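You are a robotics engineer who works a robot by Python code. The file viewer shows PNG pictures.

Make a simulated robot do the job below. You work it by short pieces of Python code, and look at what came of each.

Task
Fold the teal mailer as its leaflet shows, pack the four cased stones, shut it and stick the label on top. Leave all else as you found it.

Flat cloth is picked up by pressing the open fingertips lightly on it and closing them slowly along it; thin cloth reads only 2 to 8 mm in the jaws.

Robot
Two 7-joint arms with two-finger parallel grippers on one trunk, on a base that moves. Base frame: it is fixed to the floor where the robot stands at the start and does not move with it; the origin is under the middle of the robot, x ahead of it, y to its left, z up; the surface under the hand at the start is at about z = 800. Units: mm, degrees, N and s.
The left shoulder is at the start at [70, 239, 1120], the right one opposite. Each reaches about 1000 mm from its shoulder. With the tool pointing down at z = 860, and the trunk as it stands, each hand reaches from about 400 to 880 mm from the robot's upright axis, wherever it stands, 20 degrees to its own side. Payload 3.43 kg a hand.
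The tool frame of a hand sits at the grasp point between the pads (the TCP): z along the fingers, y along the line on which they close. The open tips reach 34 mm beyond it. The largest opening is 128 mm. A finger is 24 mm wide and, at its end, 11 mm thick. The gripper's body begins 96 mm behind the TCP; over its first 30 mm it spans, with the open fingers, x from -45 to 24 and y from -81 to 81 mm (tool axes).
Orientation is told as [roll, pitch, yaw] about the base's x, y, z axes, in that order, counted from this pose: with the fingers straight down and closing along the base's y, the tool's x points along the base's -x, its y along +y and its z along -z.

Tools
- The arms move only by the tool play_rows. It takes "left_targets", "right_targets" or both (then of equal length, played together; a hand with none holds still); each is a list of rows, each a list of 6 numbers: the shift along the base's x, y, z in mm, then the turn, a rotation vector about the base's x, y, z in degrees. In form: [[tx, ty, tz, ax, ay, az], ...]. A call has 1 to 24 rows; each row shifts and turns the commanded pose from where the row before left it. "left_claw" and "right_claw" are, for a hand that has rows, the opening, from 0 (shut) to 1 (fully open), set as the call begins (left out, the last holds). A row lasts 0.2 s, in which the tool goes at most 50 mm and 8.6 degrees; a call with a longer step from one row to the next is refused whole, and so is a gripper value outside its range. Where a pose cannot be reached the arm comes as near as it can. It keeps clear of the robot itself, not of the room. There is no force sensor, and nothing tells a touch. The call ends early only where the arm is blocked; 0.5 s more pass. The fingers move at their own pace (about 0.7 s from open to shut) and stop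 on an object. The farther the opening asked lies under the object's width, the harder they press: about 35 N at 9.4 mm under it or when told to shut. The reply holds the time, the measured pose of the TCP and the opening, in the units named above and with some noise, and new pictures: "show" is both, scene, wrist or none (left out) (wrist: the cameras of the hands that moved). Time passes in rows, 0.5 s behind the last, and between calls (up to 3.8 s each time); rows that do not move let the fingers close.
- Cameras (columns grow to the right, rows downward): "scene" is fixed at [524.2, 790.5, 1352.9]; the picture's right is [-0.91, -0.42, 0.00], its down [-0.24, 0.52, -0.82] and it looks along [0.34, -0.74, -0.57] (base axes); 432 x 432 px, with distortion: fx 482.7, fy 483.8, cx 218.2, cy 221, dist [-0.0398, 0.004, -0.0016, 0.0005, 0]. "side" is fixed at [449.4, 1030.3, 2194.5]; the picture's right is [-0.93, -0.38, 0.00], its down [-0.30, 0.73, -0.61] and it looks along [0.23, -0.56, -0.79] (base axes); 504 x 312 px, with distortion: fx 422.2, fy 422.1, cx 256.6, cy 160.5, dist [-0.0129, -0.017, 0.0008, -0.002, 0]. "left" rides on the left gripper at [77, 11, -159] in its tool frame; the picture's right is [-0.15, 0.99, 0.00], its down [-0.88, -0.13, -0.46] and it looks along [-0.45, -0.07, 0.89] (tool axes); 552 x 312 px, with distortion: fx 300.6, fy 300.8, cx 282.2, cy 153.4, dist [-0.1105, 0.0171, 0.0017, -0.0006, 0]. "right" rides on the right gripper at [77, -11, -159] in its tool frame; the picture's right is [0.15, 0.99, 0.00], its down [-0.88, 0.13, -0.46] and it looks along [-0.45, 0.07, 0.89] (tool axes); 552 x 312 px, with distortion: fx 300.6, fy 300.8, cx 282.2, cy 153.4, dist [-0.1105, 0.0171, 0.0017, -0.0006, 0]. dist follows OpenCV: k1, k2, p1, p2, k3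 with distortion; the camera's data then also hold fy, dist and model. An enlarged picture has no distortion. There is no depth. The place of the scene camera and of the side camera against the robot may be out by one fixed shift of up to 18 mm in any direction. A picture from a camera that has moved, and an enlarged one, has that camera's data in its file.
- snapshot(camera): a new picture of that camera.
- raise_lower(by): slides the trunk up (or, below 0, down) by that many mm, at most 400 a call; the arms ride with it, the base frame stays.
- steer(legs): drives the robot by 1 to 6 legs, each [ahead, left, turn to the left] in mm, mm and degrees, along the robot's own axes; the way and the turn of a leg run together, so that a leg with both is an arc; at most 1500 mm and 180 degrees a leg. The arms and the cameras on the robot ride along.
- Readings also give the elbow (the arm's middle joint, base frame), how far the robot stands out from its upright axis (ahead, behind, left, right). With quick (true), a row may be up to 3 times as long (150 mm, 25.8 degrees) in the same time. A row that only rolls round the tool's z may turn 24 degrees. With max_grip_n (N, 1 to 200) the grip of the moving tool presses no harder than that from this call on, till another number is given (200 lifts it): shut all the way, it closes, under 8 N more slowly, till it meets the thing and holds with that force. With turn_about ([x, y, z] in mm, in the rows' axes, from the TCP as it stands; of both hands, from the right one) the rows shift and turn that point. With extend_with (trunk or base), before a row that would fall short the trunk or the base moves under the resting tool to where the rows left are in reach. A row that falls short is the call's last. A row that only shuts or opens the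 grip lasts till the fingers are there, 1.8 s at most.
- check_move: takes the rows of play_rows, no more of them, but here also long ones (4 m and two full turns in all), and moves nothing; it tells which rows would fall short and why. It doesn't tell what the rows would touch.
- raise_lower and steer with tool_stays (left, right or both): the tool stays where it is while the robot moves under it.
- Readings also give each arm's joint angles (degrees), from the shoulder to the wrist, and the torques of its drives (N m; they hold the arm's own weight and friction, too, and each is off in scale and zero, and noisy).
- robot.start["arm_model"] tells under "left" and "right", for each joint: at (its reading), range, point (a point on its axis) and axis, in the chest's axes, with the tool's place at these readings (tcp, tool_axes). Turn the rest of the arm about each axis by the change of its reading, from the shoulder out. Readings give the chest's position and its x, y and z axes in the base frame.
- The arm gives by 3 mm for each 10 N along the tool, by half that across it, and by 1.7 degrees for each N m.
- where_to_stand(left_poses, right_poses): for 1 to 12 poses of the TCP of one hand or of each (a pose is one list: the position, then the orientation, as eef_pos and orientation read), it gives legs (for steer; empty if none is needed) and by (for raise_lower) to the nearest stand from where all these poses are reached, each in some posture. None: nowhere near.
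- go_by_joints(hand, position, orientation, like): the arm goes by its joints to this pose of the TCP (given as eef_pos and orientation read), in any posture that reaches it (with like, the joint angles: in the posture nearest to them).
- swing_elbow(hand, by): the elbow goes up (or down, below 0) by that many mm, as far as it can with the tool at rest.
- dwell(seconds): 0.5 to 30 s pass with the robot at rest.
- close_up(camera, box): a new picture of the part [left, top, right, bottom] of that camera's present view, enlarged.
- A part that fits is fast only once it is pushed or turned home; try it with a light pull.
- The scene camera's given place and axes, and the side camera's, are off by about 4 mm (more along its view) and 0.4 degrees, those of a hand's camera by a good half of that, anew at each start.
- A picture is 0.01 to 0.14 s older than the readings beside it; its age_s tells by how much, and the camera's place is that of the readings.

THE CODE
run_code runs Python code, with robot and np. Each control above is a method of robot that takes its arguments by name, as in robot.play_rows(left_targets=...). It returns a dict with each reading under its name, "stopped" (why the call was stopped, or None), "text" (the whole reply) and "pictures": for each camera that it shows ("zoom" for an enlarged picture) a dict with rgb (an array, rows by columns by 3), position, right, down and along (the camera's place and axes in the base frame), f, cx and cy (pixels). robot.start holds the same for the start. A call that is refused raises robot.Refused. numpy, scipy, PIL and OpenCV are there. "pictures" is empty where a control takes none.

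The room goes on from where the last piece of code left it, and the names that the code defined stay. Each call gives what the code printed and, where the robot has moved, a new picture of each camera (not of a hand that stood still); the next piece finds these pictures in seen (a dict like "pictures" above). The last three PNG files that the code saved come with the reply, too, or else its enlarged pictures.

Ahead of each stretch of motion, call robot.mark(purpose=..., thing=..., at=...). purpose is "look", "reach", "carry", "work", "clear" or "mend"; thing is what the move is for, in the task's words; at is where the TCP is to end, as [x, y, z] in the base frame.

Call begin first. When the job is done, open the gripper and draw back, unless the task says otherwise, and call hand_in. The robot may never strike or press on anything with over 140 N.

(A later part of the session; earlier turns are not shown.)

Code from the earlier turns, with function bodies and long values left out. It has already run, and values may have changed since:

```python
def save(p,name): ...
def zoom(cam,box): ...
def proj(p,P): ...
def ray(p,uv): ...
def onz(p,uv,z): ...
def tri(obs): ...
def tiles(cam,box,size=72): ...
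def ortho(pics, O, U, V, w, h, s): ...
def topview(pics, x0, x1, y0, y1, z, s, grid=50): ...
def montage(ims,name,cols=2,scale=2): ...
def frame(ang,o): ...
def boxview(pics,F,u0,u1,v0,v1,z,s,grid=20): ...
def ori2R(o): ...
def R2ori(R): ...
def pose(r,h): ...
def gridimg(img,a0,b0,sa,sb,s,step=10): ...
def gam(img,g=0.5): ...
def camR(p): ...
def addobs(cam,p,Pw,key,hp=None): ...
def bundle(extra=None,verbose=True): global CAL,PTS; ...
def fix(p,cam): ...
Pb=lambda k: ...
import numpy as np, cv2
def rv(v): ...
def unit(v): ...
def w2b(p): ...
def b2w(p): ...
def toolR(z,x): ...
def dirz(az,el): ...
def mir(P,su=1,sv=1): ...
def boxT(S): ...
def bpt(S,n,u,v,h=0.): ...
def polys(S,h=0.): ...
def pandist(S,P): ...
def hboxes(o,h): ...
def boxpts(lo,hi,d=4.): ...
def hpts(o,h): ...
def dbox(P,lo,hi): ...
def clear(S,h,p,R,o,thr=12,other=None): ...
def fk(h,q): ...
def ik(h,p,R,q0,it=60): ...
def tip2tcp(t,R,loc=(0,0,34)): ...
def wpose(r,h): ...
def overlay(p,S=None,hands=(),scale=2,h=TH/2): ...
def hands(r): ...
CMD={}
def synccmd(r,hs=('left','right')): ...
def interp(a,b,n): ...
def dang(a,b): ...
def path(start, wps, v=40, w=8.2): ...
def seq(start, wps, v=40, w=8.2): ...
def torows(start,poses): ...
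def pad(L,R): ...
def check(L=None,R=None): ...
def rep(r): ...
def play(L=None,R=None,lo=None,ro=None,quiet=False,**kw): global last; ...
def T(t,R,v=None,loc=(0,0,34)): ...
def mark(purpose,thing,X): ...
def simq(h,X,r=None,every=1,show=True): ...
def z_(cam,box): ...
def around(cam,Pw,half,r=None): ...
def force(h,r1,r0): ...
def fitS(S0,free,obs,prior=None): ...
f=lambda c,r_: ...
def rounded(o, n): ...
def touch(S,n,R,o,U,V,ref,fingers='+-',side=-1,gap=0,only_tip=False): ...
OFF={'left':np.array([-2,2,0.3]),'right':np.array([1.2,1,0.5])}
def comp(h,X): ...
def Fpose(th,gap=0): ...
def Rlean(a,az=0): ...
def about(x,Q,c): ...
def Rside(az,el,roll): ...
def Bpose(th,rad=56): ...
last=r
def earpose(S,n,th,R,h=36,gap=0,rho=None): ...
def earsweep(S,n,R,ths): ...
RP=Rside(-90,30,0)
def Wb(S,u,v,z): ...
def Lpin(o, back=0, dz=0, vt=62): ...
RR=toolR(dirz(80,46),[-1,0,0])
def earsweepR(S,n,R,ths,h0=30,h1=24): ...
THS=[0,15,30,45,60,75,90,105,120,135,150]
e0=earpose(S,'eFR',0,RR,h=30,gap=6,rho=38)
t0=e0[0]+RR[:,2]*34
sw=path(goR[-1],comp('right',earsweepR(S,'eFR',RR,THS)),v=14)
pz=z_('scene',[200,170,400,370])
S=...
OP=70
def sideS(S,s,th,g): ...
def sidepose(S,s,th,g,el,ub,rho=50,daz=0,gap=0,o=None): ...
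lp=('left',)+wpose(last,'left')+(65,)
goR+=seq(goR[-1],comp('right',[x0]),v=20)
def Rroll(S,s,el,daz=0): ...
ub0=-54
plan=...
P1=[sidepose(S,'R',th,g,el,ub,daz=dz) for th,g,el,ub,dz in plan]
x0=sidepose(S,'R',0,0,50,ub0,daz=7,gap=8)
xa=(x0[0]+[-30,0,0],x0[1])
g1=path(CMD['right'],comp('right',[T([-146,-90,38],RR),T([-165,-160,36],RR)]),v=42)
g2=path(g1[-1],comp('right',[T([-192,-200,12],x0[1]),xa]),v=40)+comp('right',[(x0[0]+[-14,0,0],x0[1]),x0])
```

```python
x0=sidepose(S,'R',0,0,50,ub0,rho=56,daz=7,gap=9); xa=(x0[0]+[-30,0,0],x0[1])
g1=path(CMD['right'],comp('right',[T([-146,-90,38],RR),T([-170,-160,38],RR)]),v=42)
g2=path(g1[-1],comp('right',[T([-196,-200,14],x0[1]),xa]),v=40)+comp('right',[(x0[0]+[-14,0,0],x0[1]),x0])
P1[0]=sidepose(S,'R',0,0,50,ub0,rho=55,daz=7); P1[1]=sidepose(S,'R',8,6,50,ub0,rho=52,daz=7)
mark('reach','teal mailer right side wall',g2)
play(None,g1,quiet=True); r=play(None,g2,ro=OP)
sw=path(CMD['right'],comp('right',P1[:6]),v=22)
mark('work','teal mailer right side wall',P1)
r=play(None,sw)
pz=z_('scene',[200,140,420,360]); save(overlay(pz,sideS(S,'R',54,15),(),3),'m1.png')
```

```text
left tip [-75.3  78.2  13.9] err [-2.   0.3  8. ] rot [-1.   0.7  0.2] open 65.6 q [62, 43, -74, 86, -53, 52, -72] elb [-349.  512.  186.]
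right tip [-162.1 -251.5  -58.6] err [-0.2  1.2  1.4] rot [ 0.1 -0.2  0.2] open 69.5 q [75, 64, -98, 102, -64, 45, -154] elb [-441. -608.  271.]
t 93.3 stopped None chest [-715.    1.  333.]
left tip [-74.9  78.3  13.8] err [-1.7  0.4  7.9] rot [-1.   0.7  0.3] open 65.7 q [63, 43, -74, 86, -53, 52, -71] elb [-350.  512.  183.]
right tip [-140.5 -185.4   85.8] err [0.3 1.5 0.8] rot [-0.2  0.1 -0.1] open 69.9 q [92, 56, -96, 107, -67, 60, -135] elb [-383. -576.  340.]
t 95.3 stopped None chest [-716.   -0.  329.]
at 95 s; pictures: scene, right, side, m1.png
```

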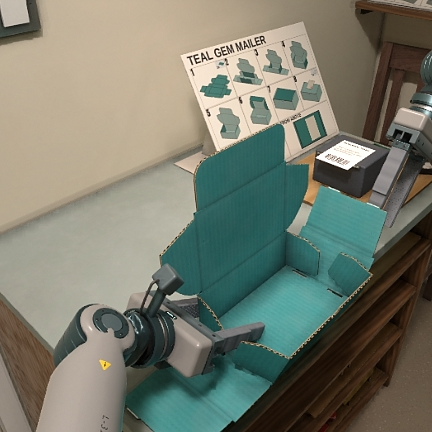

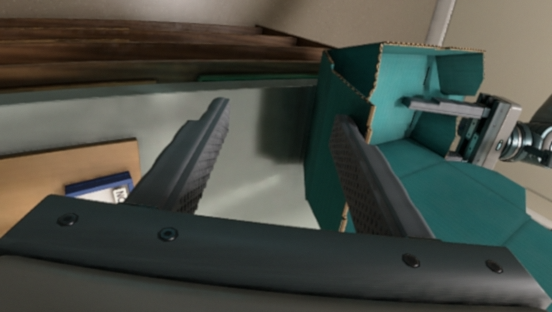

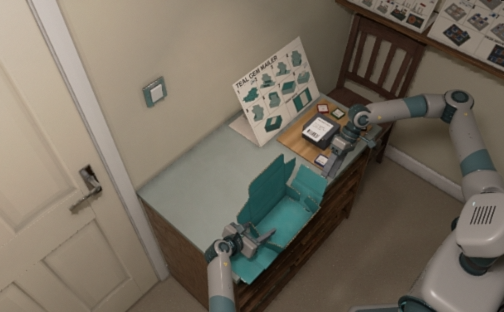

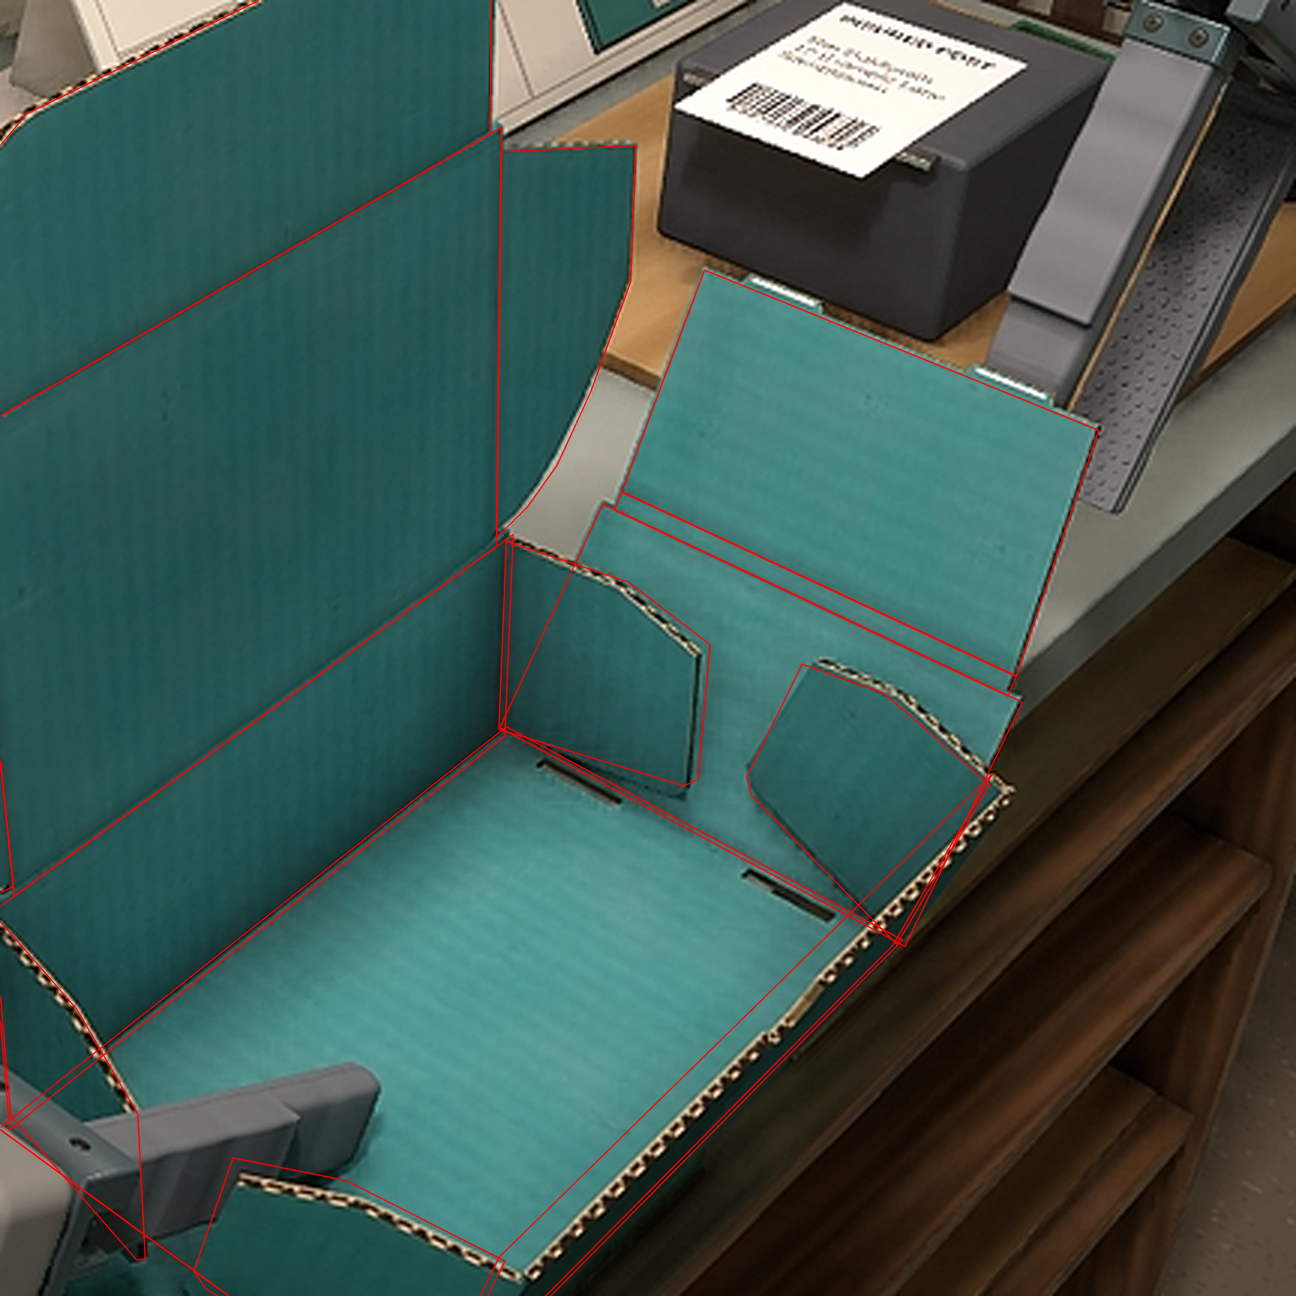

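```python
plan2=[(90,18,64,-6,0),(90,30,68,-5,0),(90,45,73,-5,0)]
P2=[sidepose(S,'R',th,g,el,ub,daz=dz,rho=52) for th,g,el,ub,dz in plan2]
for q,x in zip(plan2,P2): print(q[:2],(x[0]+x[1][:,2]*34).round(0),clear(sideS(S,'R',q[0],q[1]),'right',*x,OP,thr=8,other=lp))
sw=path(CMD['right'],comp('right',P1[6:]+P2),v=16); check(R=sw)
r=play(None,sw)
pz=z_('scene',[200,140,420,360]); save(overlay(pz,sideS(S,'R',90,45),(),3),'m1.png')
zr=z_('right',[200,0,552,200]); save(overlay(zr,sideS(S,'R',90,45),(),2),'m2.png')
```

```text
(90, 18) [-112. -106.  111.] [('tip+', 'iR', -1.1)]
(90, 30) [-112.  -97.  109.] [('tip+', 'iR', -1.2)]
(90, 45) [-112.  -86.  105.] [('tip+', 'iR', -1.3)]
right 8 every row is in reach
left tip [-75.2  78.4  13.8] err [-2.   0.5  7.9] rot [-1.   0.7  0.2] open 65.6 q [62, 43, -74, 86, -53, 52, -72] elb [-349.  509.  184.]
right tip [-112.6  -86.4  105.6] err [0.2 1.2 1.4] rot [-0.2 -0.   0.1] open 69.9 q [102, 34, -102, 101, -74, 68, -118] elb [-284. -456.  399.]
t 97.4 stopped None chest [-716.    0.  332.]
at 97 s; pictures: scene, right, side, m1.png, m2.png
```

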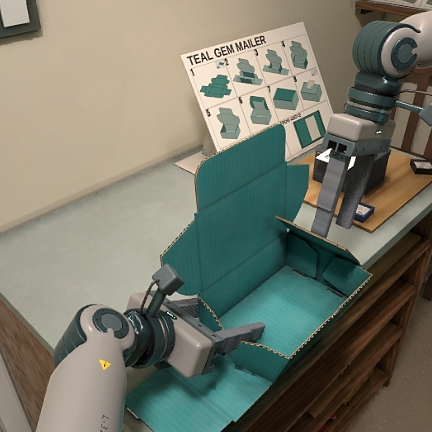

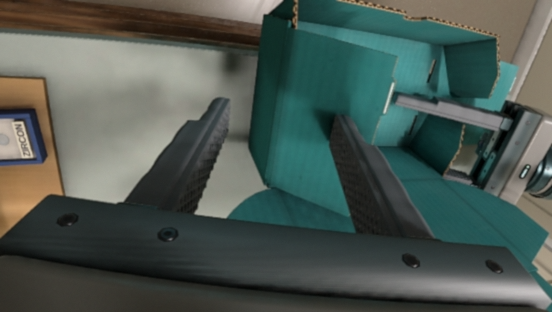

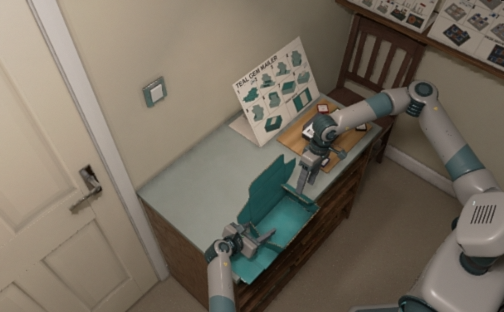

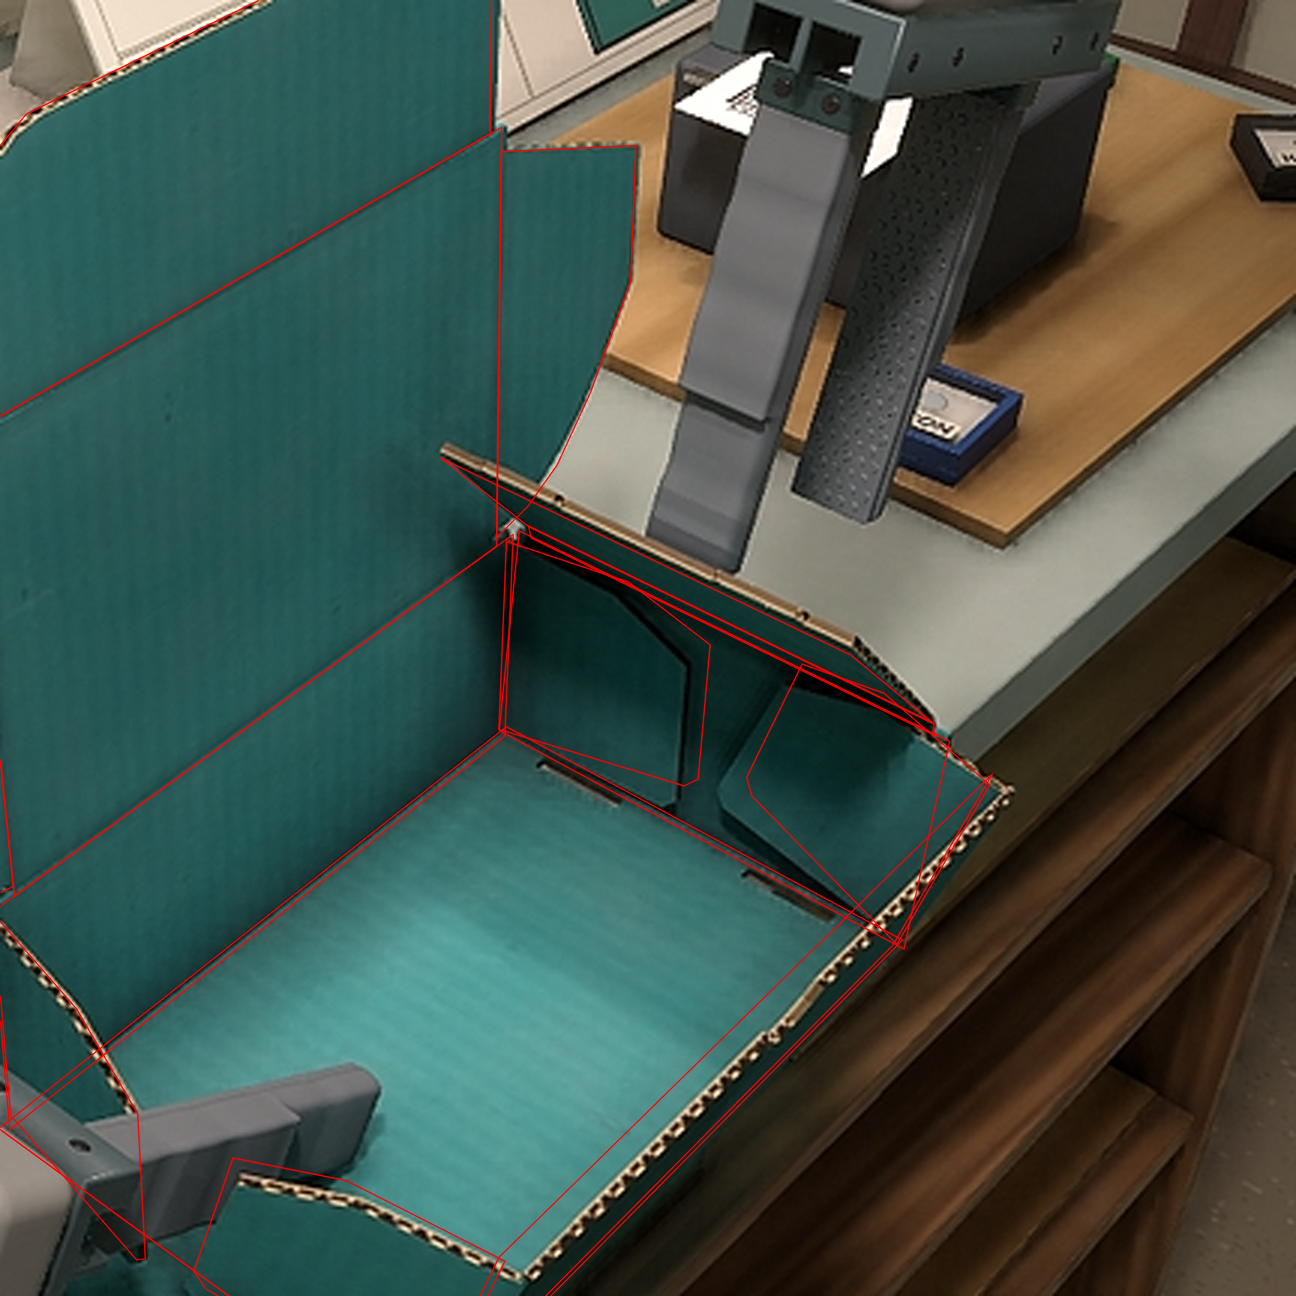

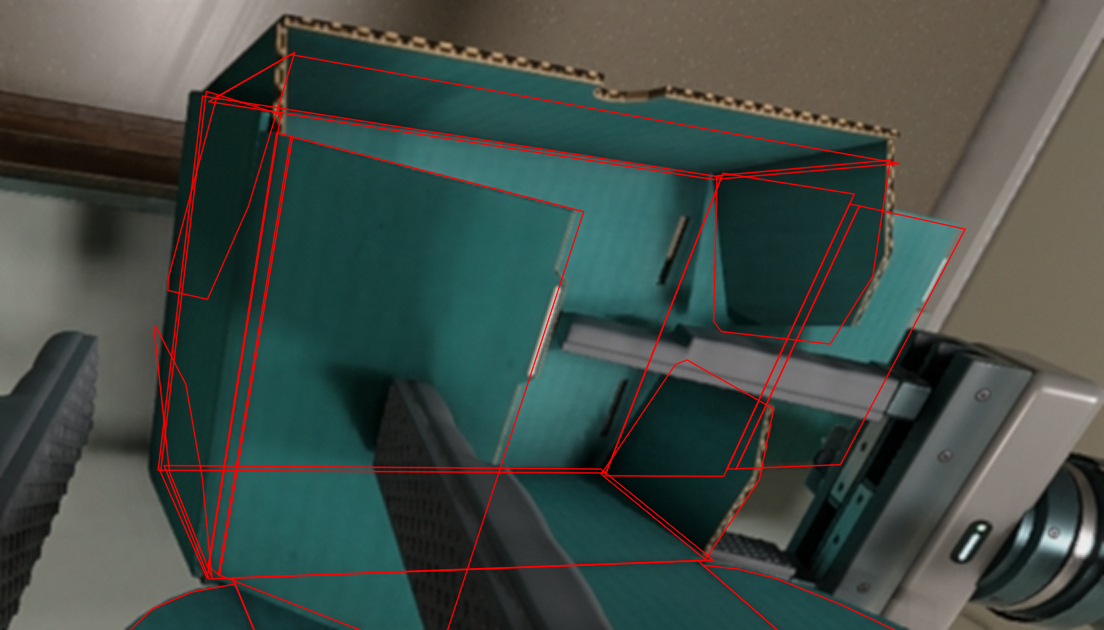

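```python
S.update(F=71,eBR=90,eFR=90)
plan3=[(90,60,78,-5,0),(90,75,83,-5,0),(90,90,87,-5,0),(90,105,90,-5,0),(90,120,90,-5,0)]
P3=[sidepose(S,'R',th,g,el,ub,daz=dz,rho=54) for th,g,el,ub,dz in plan3]
for q,x in zip(plan3,P3): print(q[:2],(x[0]+x[1][:,2]*34).round(0),clear(sideS(S,'R',q[0],q[1]),'right',*x,OP,thr=14,other=lp))
sw=path(CMD['right'],comp('right',P3),v=14); check(R=sw)
r=play(None,sw)
pz=z_('scene',[240,180,400,340]); save(overlay(pz,sideS(S,'R',90,120),(),3),'m1.png')
zr=z_('right',[150,0,502,200]); save(overlay(zr,sideS(S,'R',90,120),(),2),'m2.png')
zl=z_('left',[200,0,480,158]); save(overlay(zl,None,(),2),'m3.png')
```

```text
(90, 60) [-112.  -76.   99.] [('tip+', 'iR', -1.0)]
(90, 75) [-112.  -70.   90.] [('tip+', 'iR', -0.6)]
(90, 90) [-112.  -68.   79.] [('tip+', 'iR', -0.0)]
(90, 105) [-112.  -68.   69.] [('tip+', 'iR', -0.0)]
(90, 120) [-112.  -70.   56.] [('tip+', 'iR', 0.0)]
right 5 every row is in reach
left tip [-75.3  78.5  13.9] err [-2.1  0.6  7.9] rot [-1.1  0.6  0.4] open 65.7 q [62, 43, -74, 86, -53, 52, -72] elb [-350.  513.  184.]
right tip [-112.6  -68.4   62.6] err [0.3 2.7 7.2] rot [ 0.6 -0.4  0. ] open 69.5 q [103, 22, -108, 97, -80, 75, -109] elb [-247. -372.  411.]
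t 99.0 stopped None chest [-716.    1.  332.]
at 99 s; pictures: scene, right, side, m1.png, m2.png, m3.png
```

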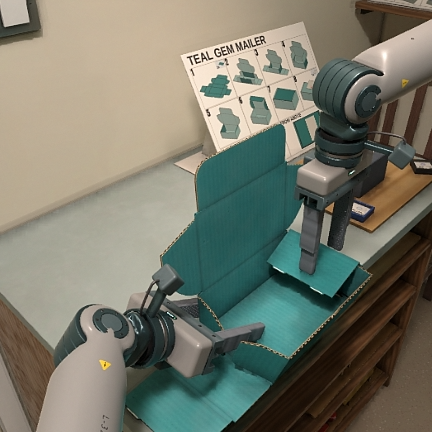

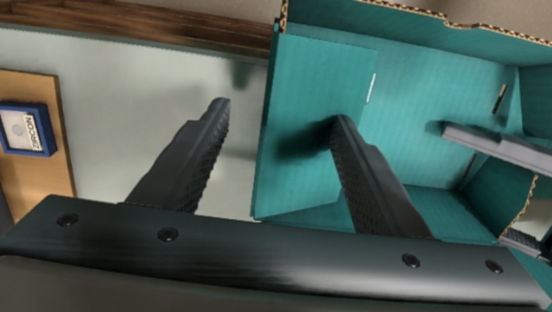

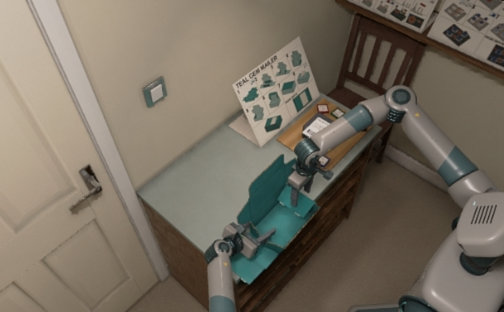

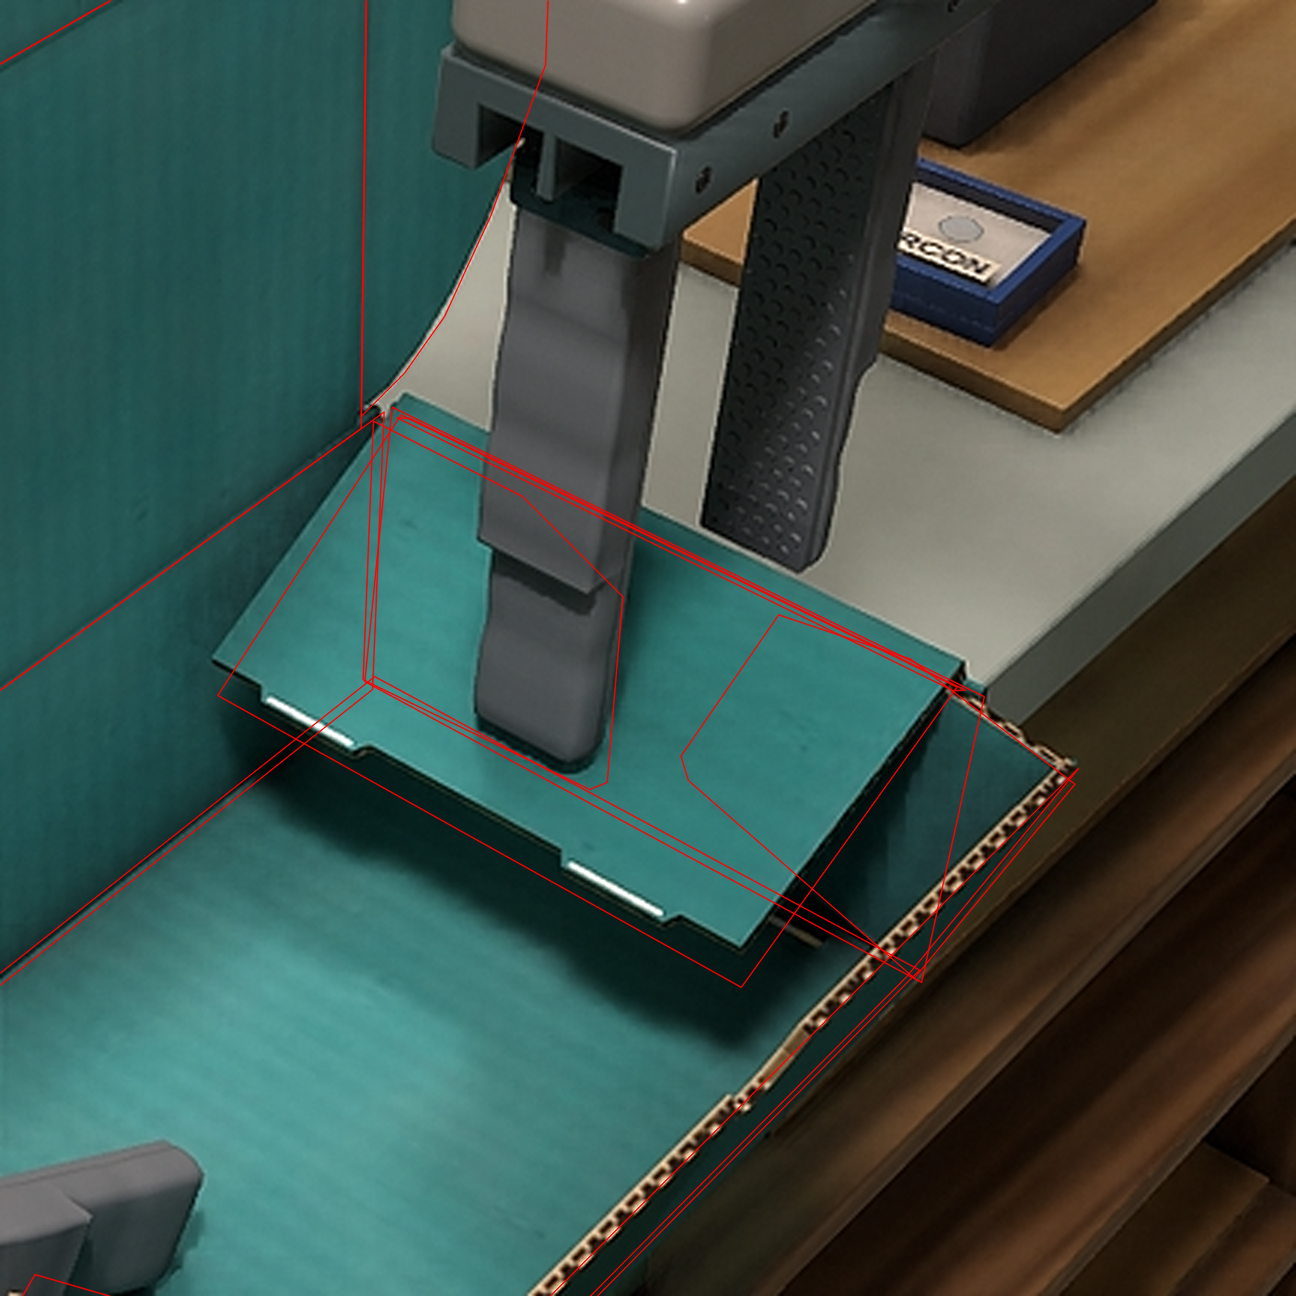

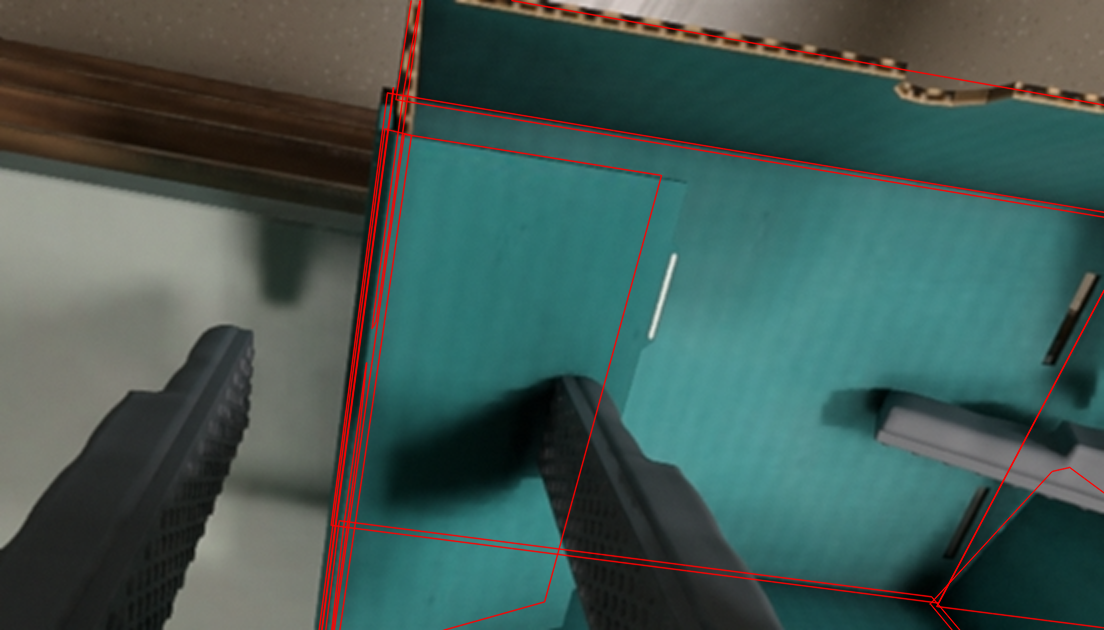

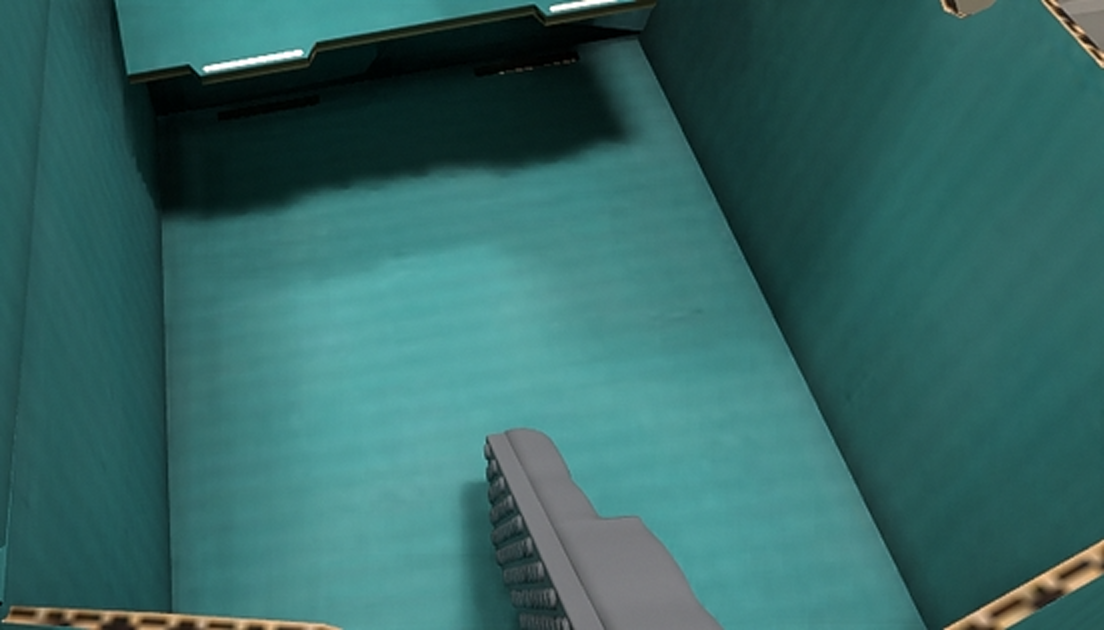

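```python
Rz0=CMD['right'][1]; pr=CMD['right'][0]
mark('mend','teal mailer right side wall',[(pr+[0,8,13],Rz0)])
play(None,[(pr+[0,2,7],Rz0),(pr+[0,9,13],Rz0)],quiet=True)
r=play(None,[CMD['right']],ro=53)
pz=z_('scene',[240,180,400,340]); save(overlay(pz,sideS(S,'R',90,100),hands(r)[1:],3),'m1.png')
```

```text
left tip [-74.7  78.6  11.3] err [-1.5  0.7  5.4] rot [-1.   0.6  0.4] open 65.6 q [62, 43, -74, 86, -53, 52, -71] elb [-347.  513.  184.]
right tip [-112.8  -59.7   71.2] err [0.4 2.5 2.8] rot [0.3 0.  0.1] open 53.0 q [104, 21, -108, 97, -78, 75, -110] elb [-251. -364.  420.]
t 101.7 stopped None chest [-716.    2.  329.]
at 102 s; pictures: scene, right, side, m1.png
```

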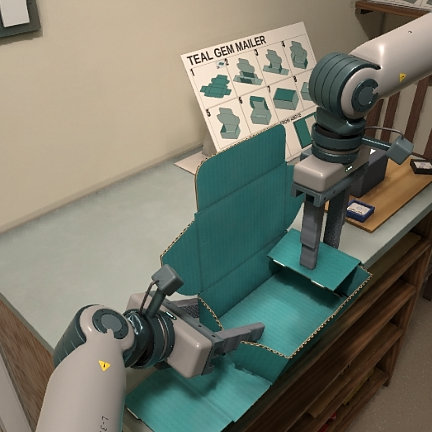

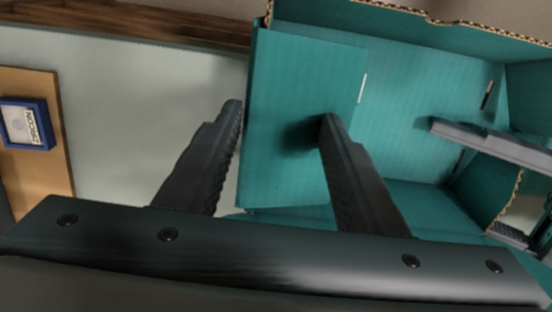

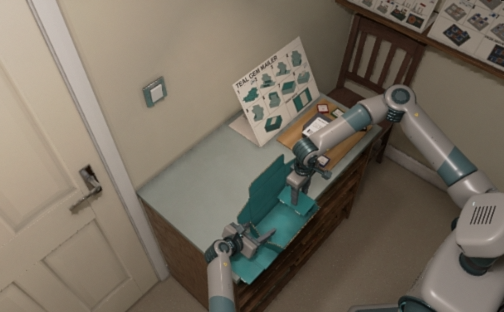

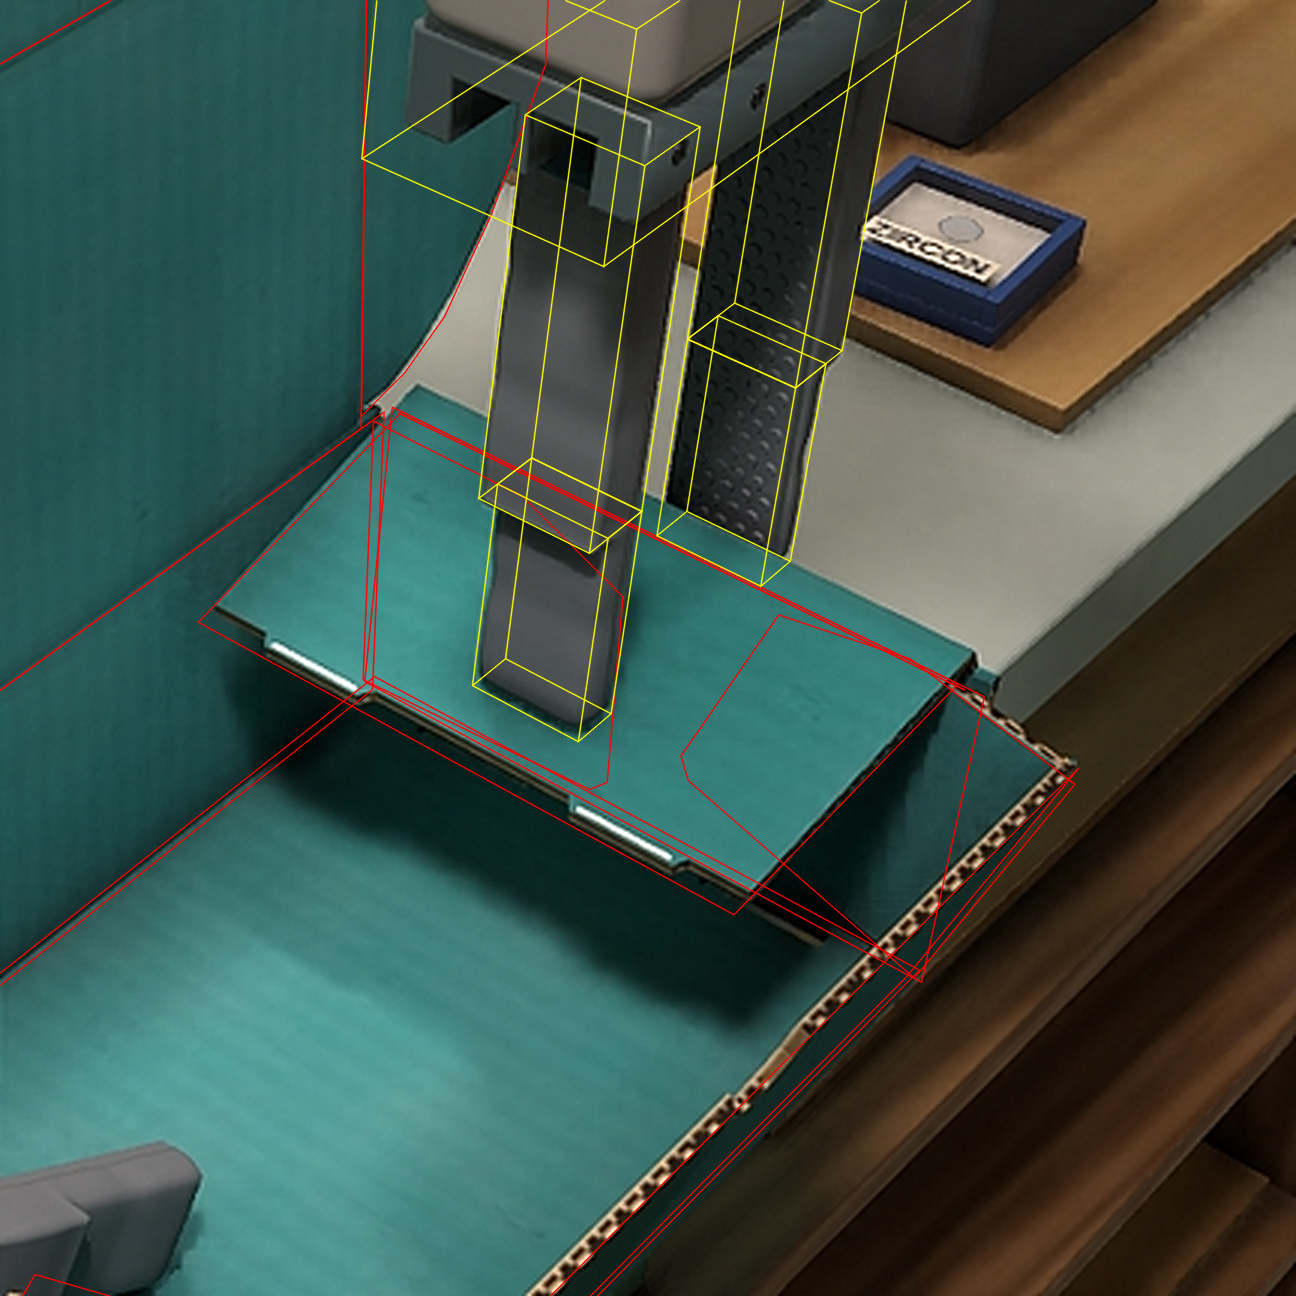

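```python
S.update(oR=87,sR=25,iR=80,eFL=72)
S2=dict(S,B=70)
cF=bpt(S2,'eFL',-135.5,143); cB=bpt(S2,'eBL',135.5,143); print(cF,cB)
RT=Rside(-90+S['yaw'],2,0)
mid=(cF+cB)/2; tipT=np.array([mid[0]+1.4,S['v']+58,93.5])
pL=CMD['left'][0]
b1=seq(CMD['left'],[(pL+[0,2,13],RP),(pL+[2,2,13]-RP[:,2]*85,RP)],v=30)
b2=path(b1[-1],comp('left',[T([tipT[0]+8,178,92],Rside(-90,12,0)),T([tipT[0],150,95],RT),T(tipT+[0,0,1],RT)]),v=30)
rp=('right',)+wpose(last,'right')+(53,)
for i,x in enumerate(b1+b2): print((x[0]+x[1][:,2]*34).round(0),clear(S if i<len(b1) else S2,'left',x[0]+OFF['left'],x[1],66 if i<=len(b1) else 88,thr=6,other=rp))
check(b1+b2)
```

```text
[-167.9   142.53   77.72] [-55.7  142.57  78.15]
[-73.  80.  18.] [('tip+', 'base', 5.2), ('fin+', 'eFL', 4.5), ('fin+', 'eBL', 3.3), ('tip-', 'base', 5.4), ('tip-', 'B', -1.4), ('tip-', 'eBL', 3.0), ('fin-', 'B', -1.4), ('fin-', 'eBL', -1.2)]
[-73. 105.  33.] [('tip+', 'eBL', 2.8), ('fin+', 'eBL', 3.4), ('tip-', 'B', -1.4), ('tip-', 'eBL', -1.0)]
[-72. 129.  47.] [('tip+', 'eBL', 1.9), ('tip-', 'B', -0.7), ('tip-', 'eBL', -0.4)]
[-71. 154.  61.] []
[-84. 163.  74.] []
[-96. 173.  87.] []
[-104.  162.   93.] []
[-108.  139.   95.] [('tip+', 'eFL', 4.3), ('tip-', 'eBL', 3.4)]
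[-108.  111.   95.] [('tip+', 'eFL', 5.0), ('tip-', 'eBL', 4.3)]
[-108.   83.   94.] [('fin+', 'eFL', 5.6), ('fin-', 'eBL', 5.0)]
left 10 every row is in reach
at 102 s; pictures: scene, side
```

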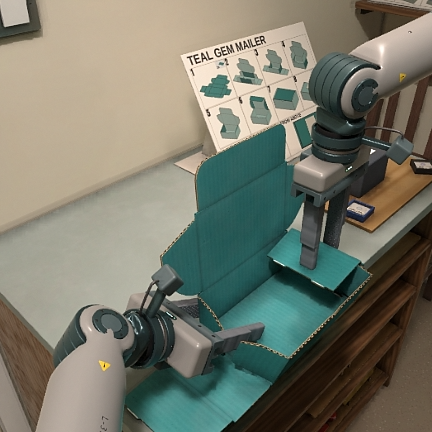

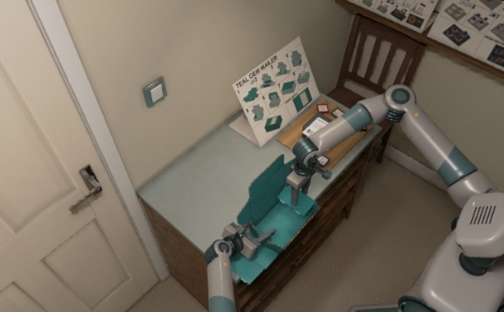

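```python
mark('mend','teal mailer ears',b2)
play(b1,None,quiet=True); r=play(b2,None,lo=88)
pz=z_('scene',[150,190,390,430]); save(overlay(pz,S2,hands(r)[:1],3),'m1.png')
zl=z_('left',[100,40,480,255]); save(overlay(zl,S2,(),2),'m2.png')
zr=z_('right',[200,0,552,200]); save(overlay(zr,S2,(),2),'m3.png')
```

```text
left tip [-109.8   84.3   94.5] err [-1.3  1.5 -0.1] rot [-0.2  0.1 -0.1] open 88.5 q [48, 47, -59, 92, -29, 52, -90] elb [-406.  535.  125.]
right tip [-112.1  -61.8   70.4] err [1.1 0.5 2. ] rot [0.1 0.  0.2] open 52.9 q [105, 21, -108, 97, -78, 76, -110] elb [-251. -365.  419.]
t 104.7 stopped None chest [-715.    1.  322.]
at 105 s; pictures: scene, left, side, m1.png, m2.png, m3.png
```

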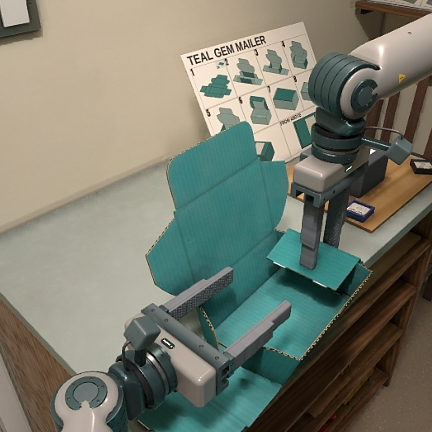

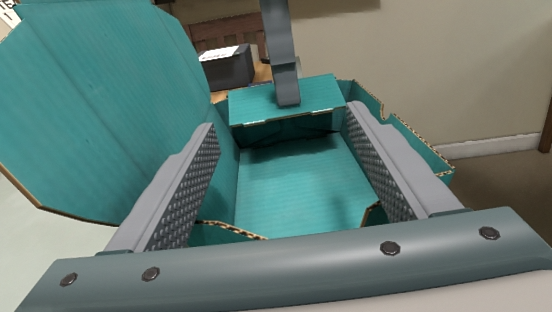

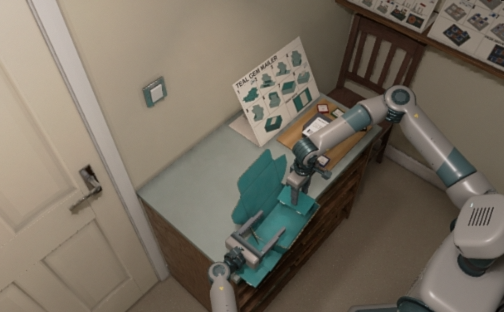

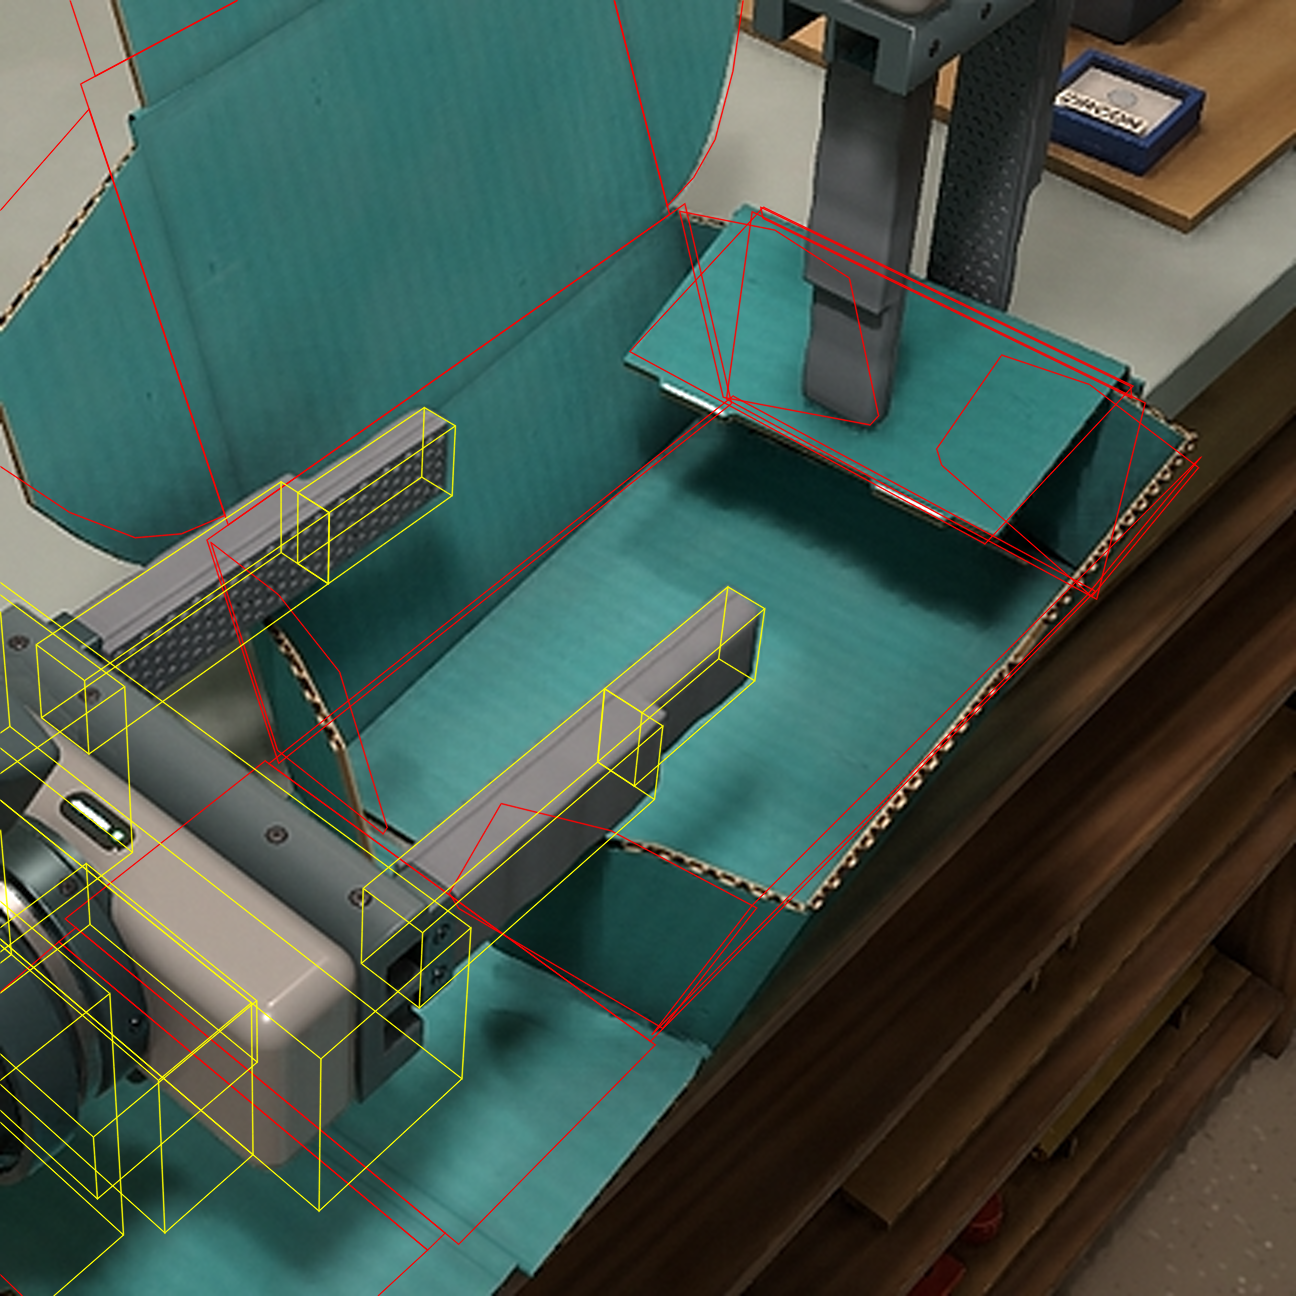

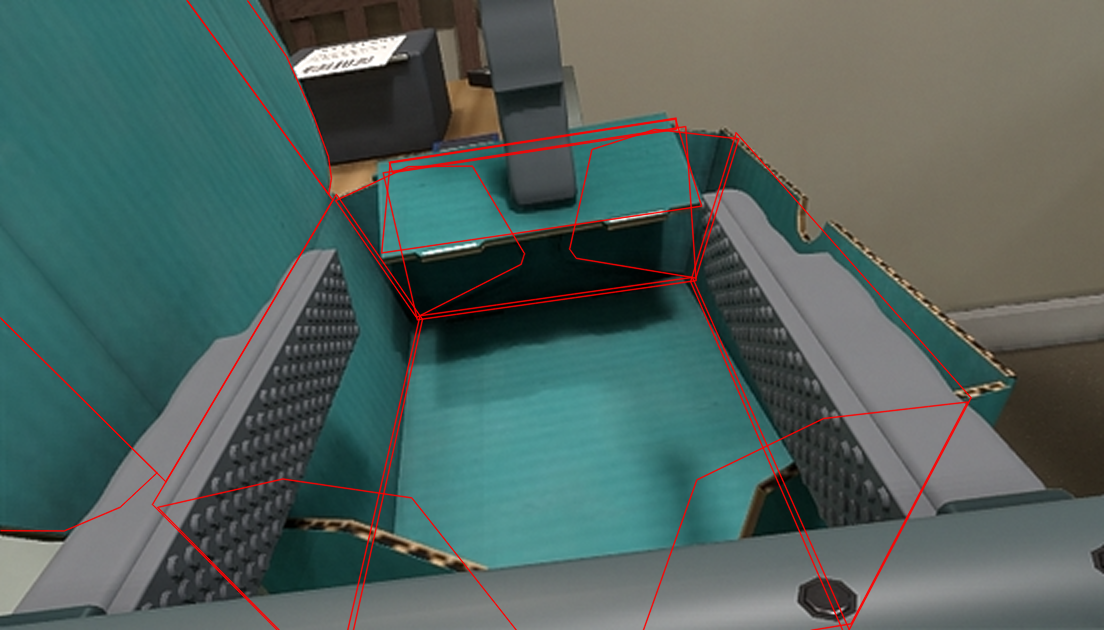

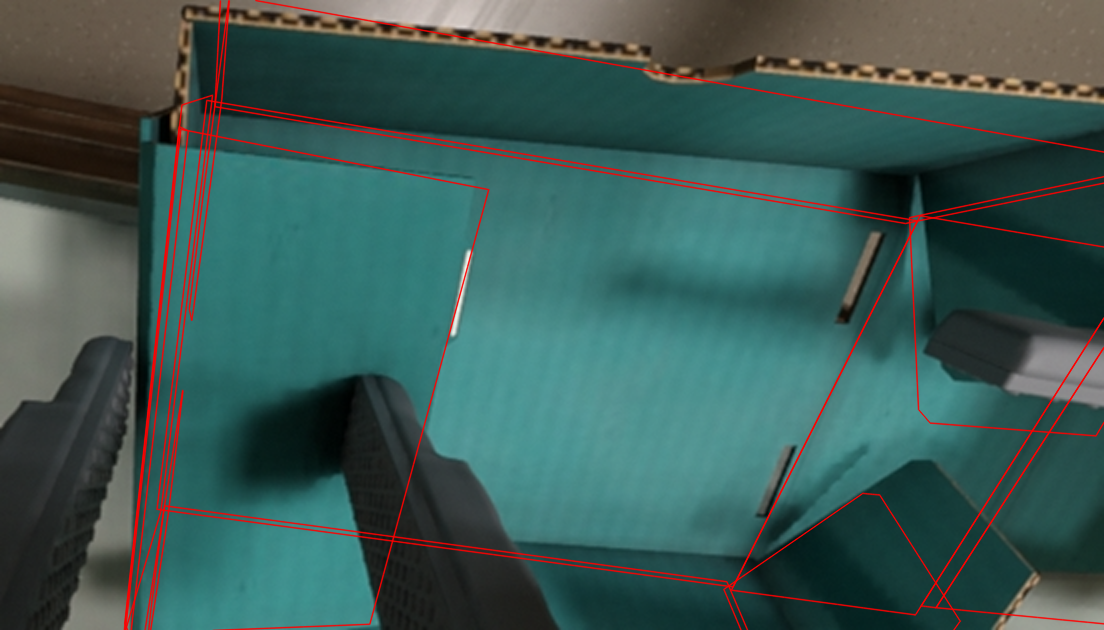

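```python
f2=lambda c,r_:((c+.5)/2-.5,(r_+.5)/2-.5)
S=fitS(dict(S2,yaw=5,u=-116),['u','v','yaw','F','B','lid','eBL','eFL'],[(pz,f(1194,437),'F',-140,-106,0),(pz,f(812,905),'F',-140,106,0),(pz,f(707,1048),'base',-67,108.5,1.4),(pz,f(533,1271),'oL',-68.5,182.7,1.4),(pz,f(678,209),'B',140,-106,0),(pz,f(134,115),'lid',270.5,98,0),(pz,f(30,499),'dL',198,161.5,0),(pz,f(338,744),'eBL',122,168,0),(zr,f2(916,175),'base',-67,106,1.4),(zr,f2(185,10),'F',-140,-106,0),(zr,f2(1038,576),'eBL',122,168,0),(zl,f2(762,487),'eFL',-122,168,0),(zl,f2(348,525),'eBL',135.5,143,0),(zl,f2(1012,381),'F',-140,106,0)])
cF=bpt(S,'eFL',-135.5,143); cB=bpt(S,'eBL',135.5,143); print(cF,cB)
for a in(72,76,80,84,87,90): 
    q=dict(S,F=a,B=a); print(a,(bpt(q,'eFL',-135.5,143)).round(1),(bpt(q,'eBL',135.5,143)).round(1),bpt(q,'eFL',-136.3,130).round(1))
```

```text
{'u': -114.2, 'v': 25.7, 'yaw': 5.3, 'F': 73.2, 'B': 74.4, 'lid': -0.1, 'eBL': 61.9, 'eFL': 68.6} res [1.2 1.4 1.8 0.4 0.1 1.2 1.  1.5 1.  0.4 1.8 0.5 1.5 2.5]
[-178.54  139.55   77.01] [-72.09 153.4   76.22]
72 [-180.1  139.4   77.3] [-69.  153.7  76.7] [-191.4  133.6   74.3]
76 [-174.9  139.9   76.3] [-74.2 153.2  75.8] [-186.3  134.1   74.1]
80 [-169.7  140.4   74.9] [-79.3 152.7  74.6] [-181.3  134.5   73.6]
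84 [-164.7  140.8   73.2] [-84.3 152.3  73. ] [-176.3  135.    72.7]
87 [-161.   141.2   71.6] [-88.  151.9  71.5] [-172.6  135.3   71.8]
90 [-157.4  141.5   69.9] [-91.6 151.6  69.9] [-169.   135.7   70.7]
at 105 s; pictures: none, as the robot has not moved
```

```python
RT=Rside(-90+S['yaw'],2,0)
mid=(cF+cB)/2; tp=mid+RT[:,2]*62; OFF['left']=np.array([-1.5,1.6,0])
def Lt(z,du=0): return comp('left',[T([tp[0]+du,tp[1],z],RT)])
XL=seq(CMD['left'],Lt(92)+Lt(82.5),v=8)
mark('mend','teal mailer ears',Lt(77))
l0=last
r=play(XL,None); lA=r
r=play(Lt(80),None,lo=71)
pz=z_('scene',[150,190,390,430]); save(overlay(pz,dict(S,F=80,B=81),hands(r)[:1],3),'m1.png')
zl=z_('left',[100,40,480,255]); save(overlay(zl,dict(S,F=80,B=81),(),2),'m2.png')
```

```text
left tip [-119.    84.4   86.7] err [-1.   1.2  4.2] rot [ 0.  -0.   0.2] open 88.2 q [45, 49, -58, 97, -30, 45, -90] elb [-424.  547.  122.]
right tip [-112.6  -61.8   70.5] err [0.5 0.6 2.1] rot [0.1 0.  0.2] open 52.9 q [105, 21, -108, 97, -78, 76, -110] elb [-251. -365.  419.]
t 105.9 stopped None chest [-715.    2.  323.]
left tip [-118.6   84.9   83.1] err [-0.7  1.7  3.1] rot [ 0.1 -0.1  0.2] open 72.0 q [45, 49, -58, 97, -30, 45, -90] elb [-425.  546.  120.]
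right tip [-112.5  -62.    70.1] err [0.6 0.4 1.7] rot [-0.  -0.   0.2] open 52.9 q [105, 21, -108, 97, -78, 76, -110] elb [-248. -366.  416.]
t 106.8 stopped None chest [-715.    2.  323.]
at 107 s; pictures: scene, left, side, m1.png, m2.png
```

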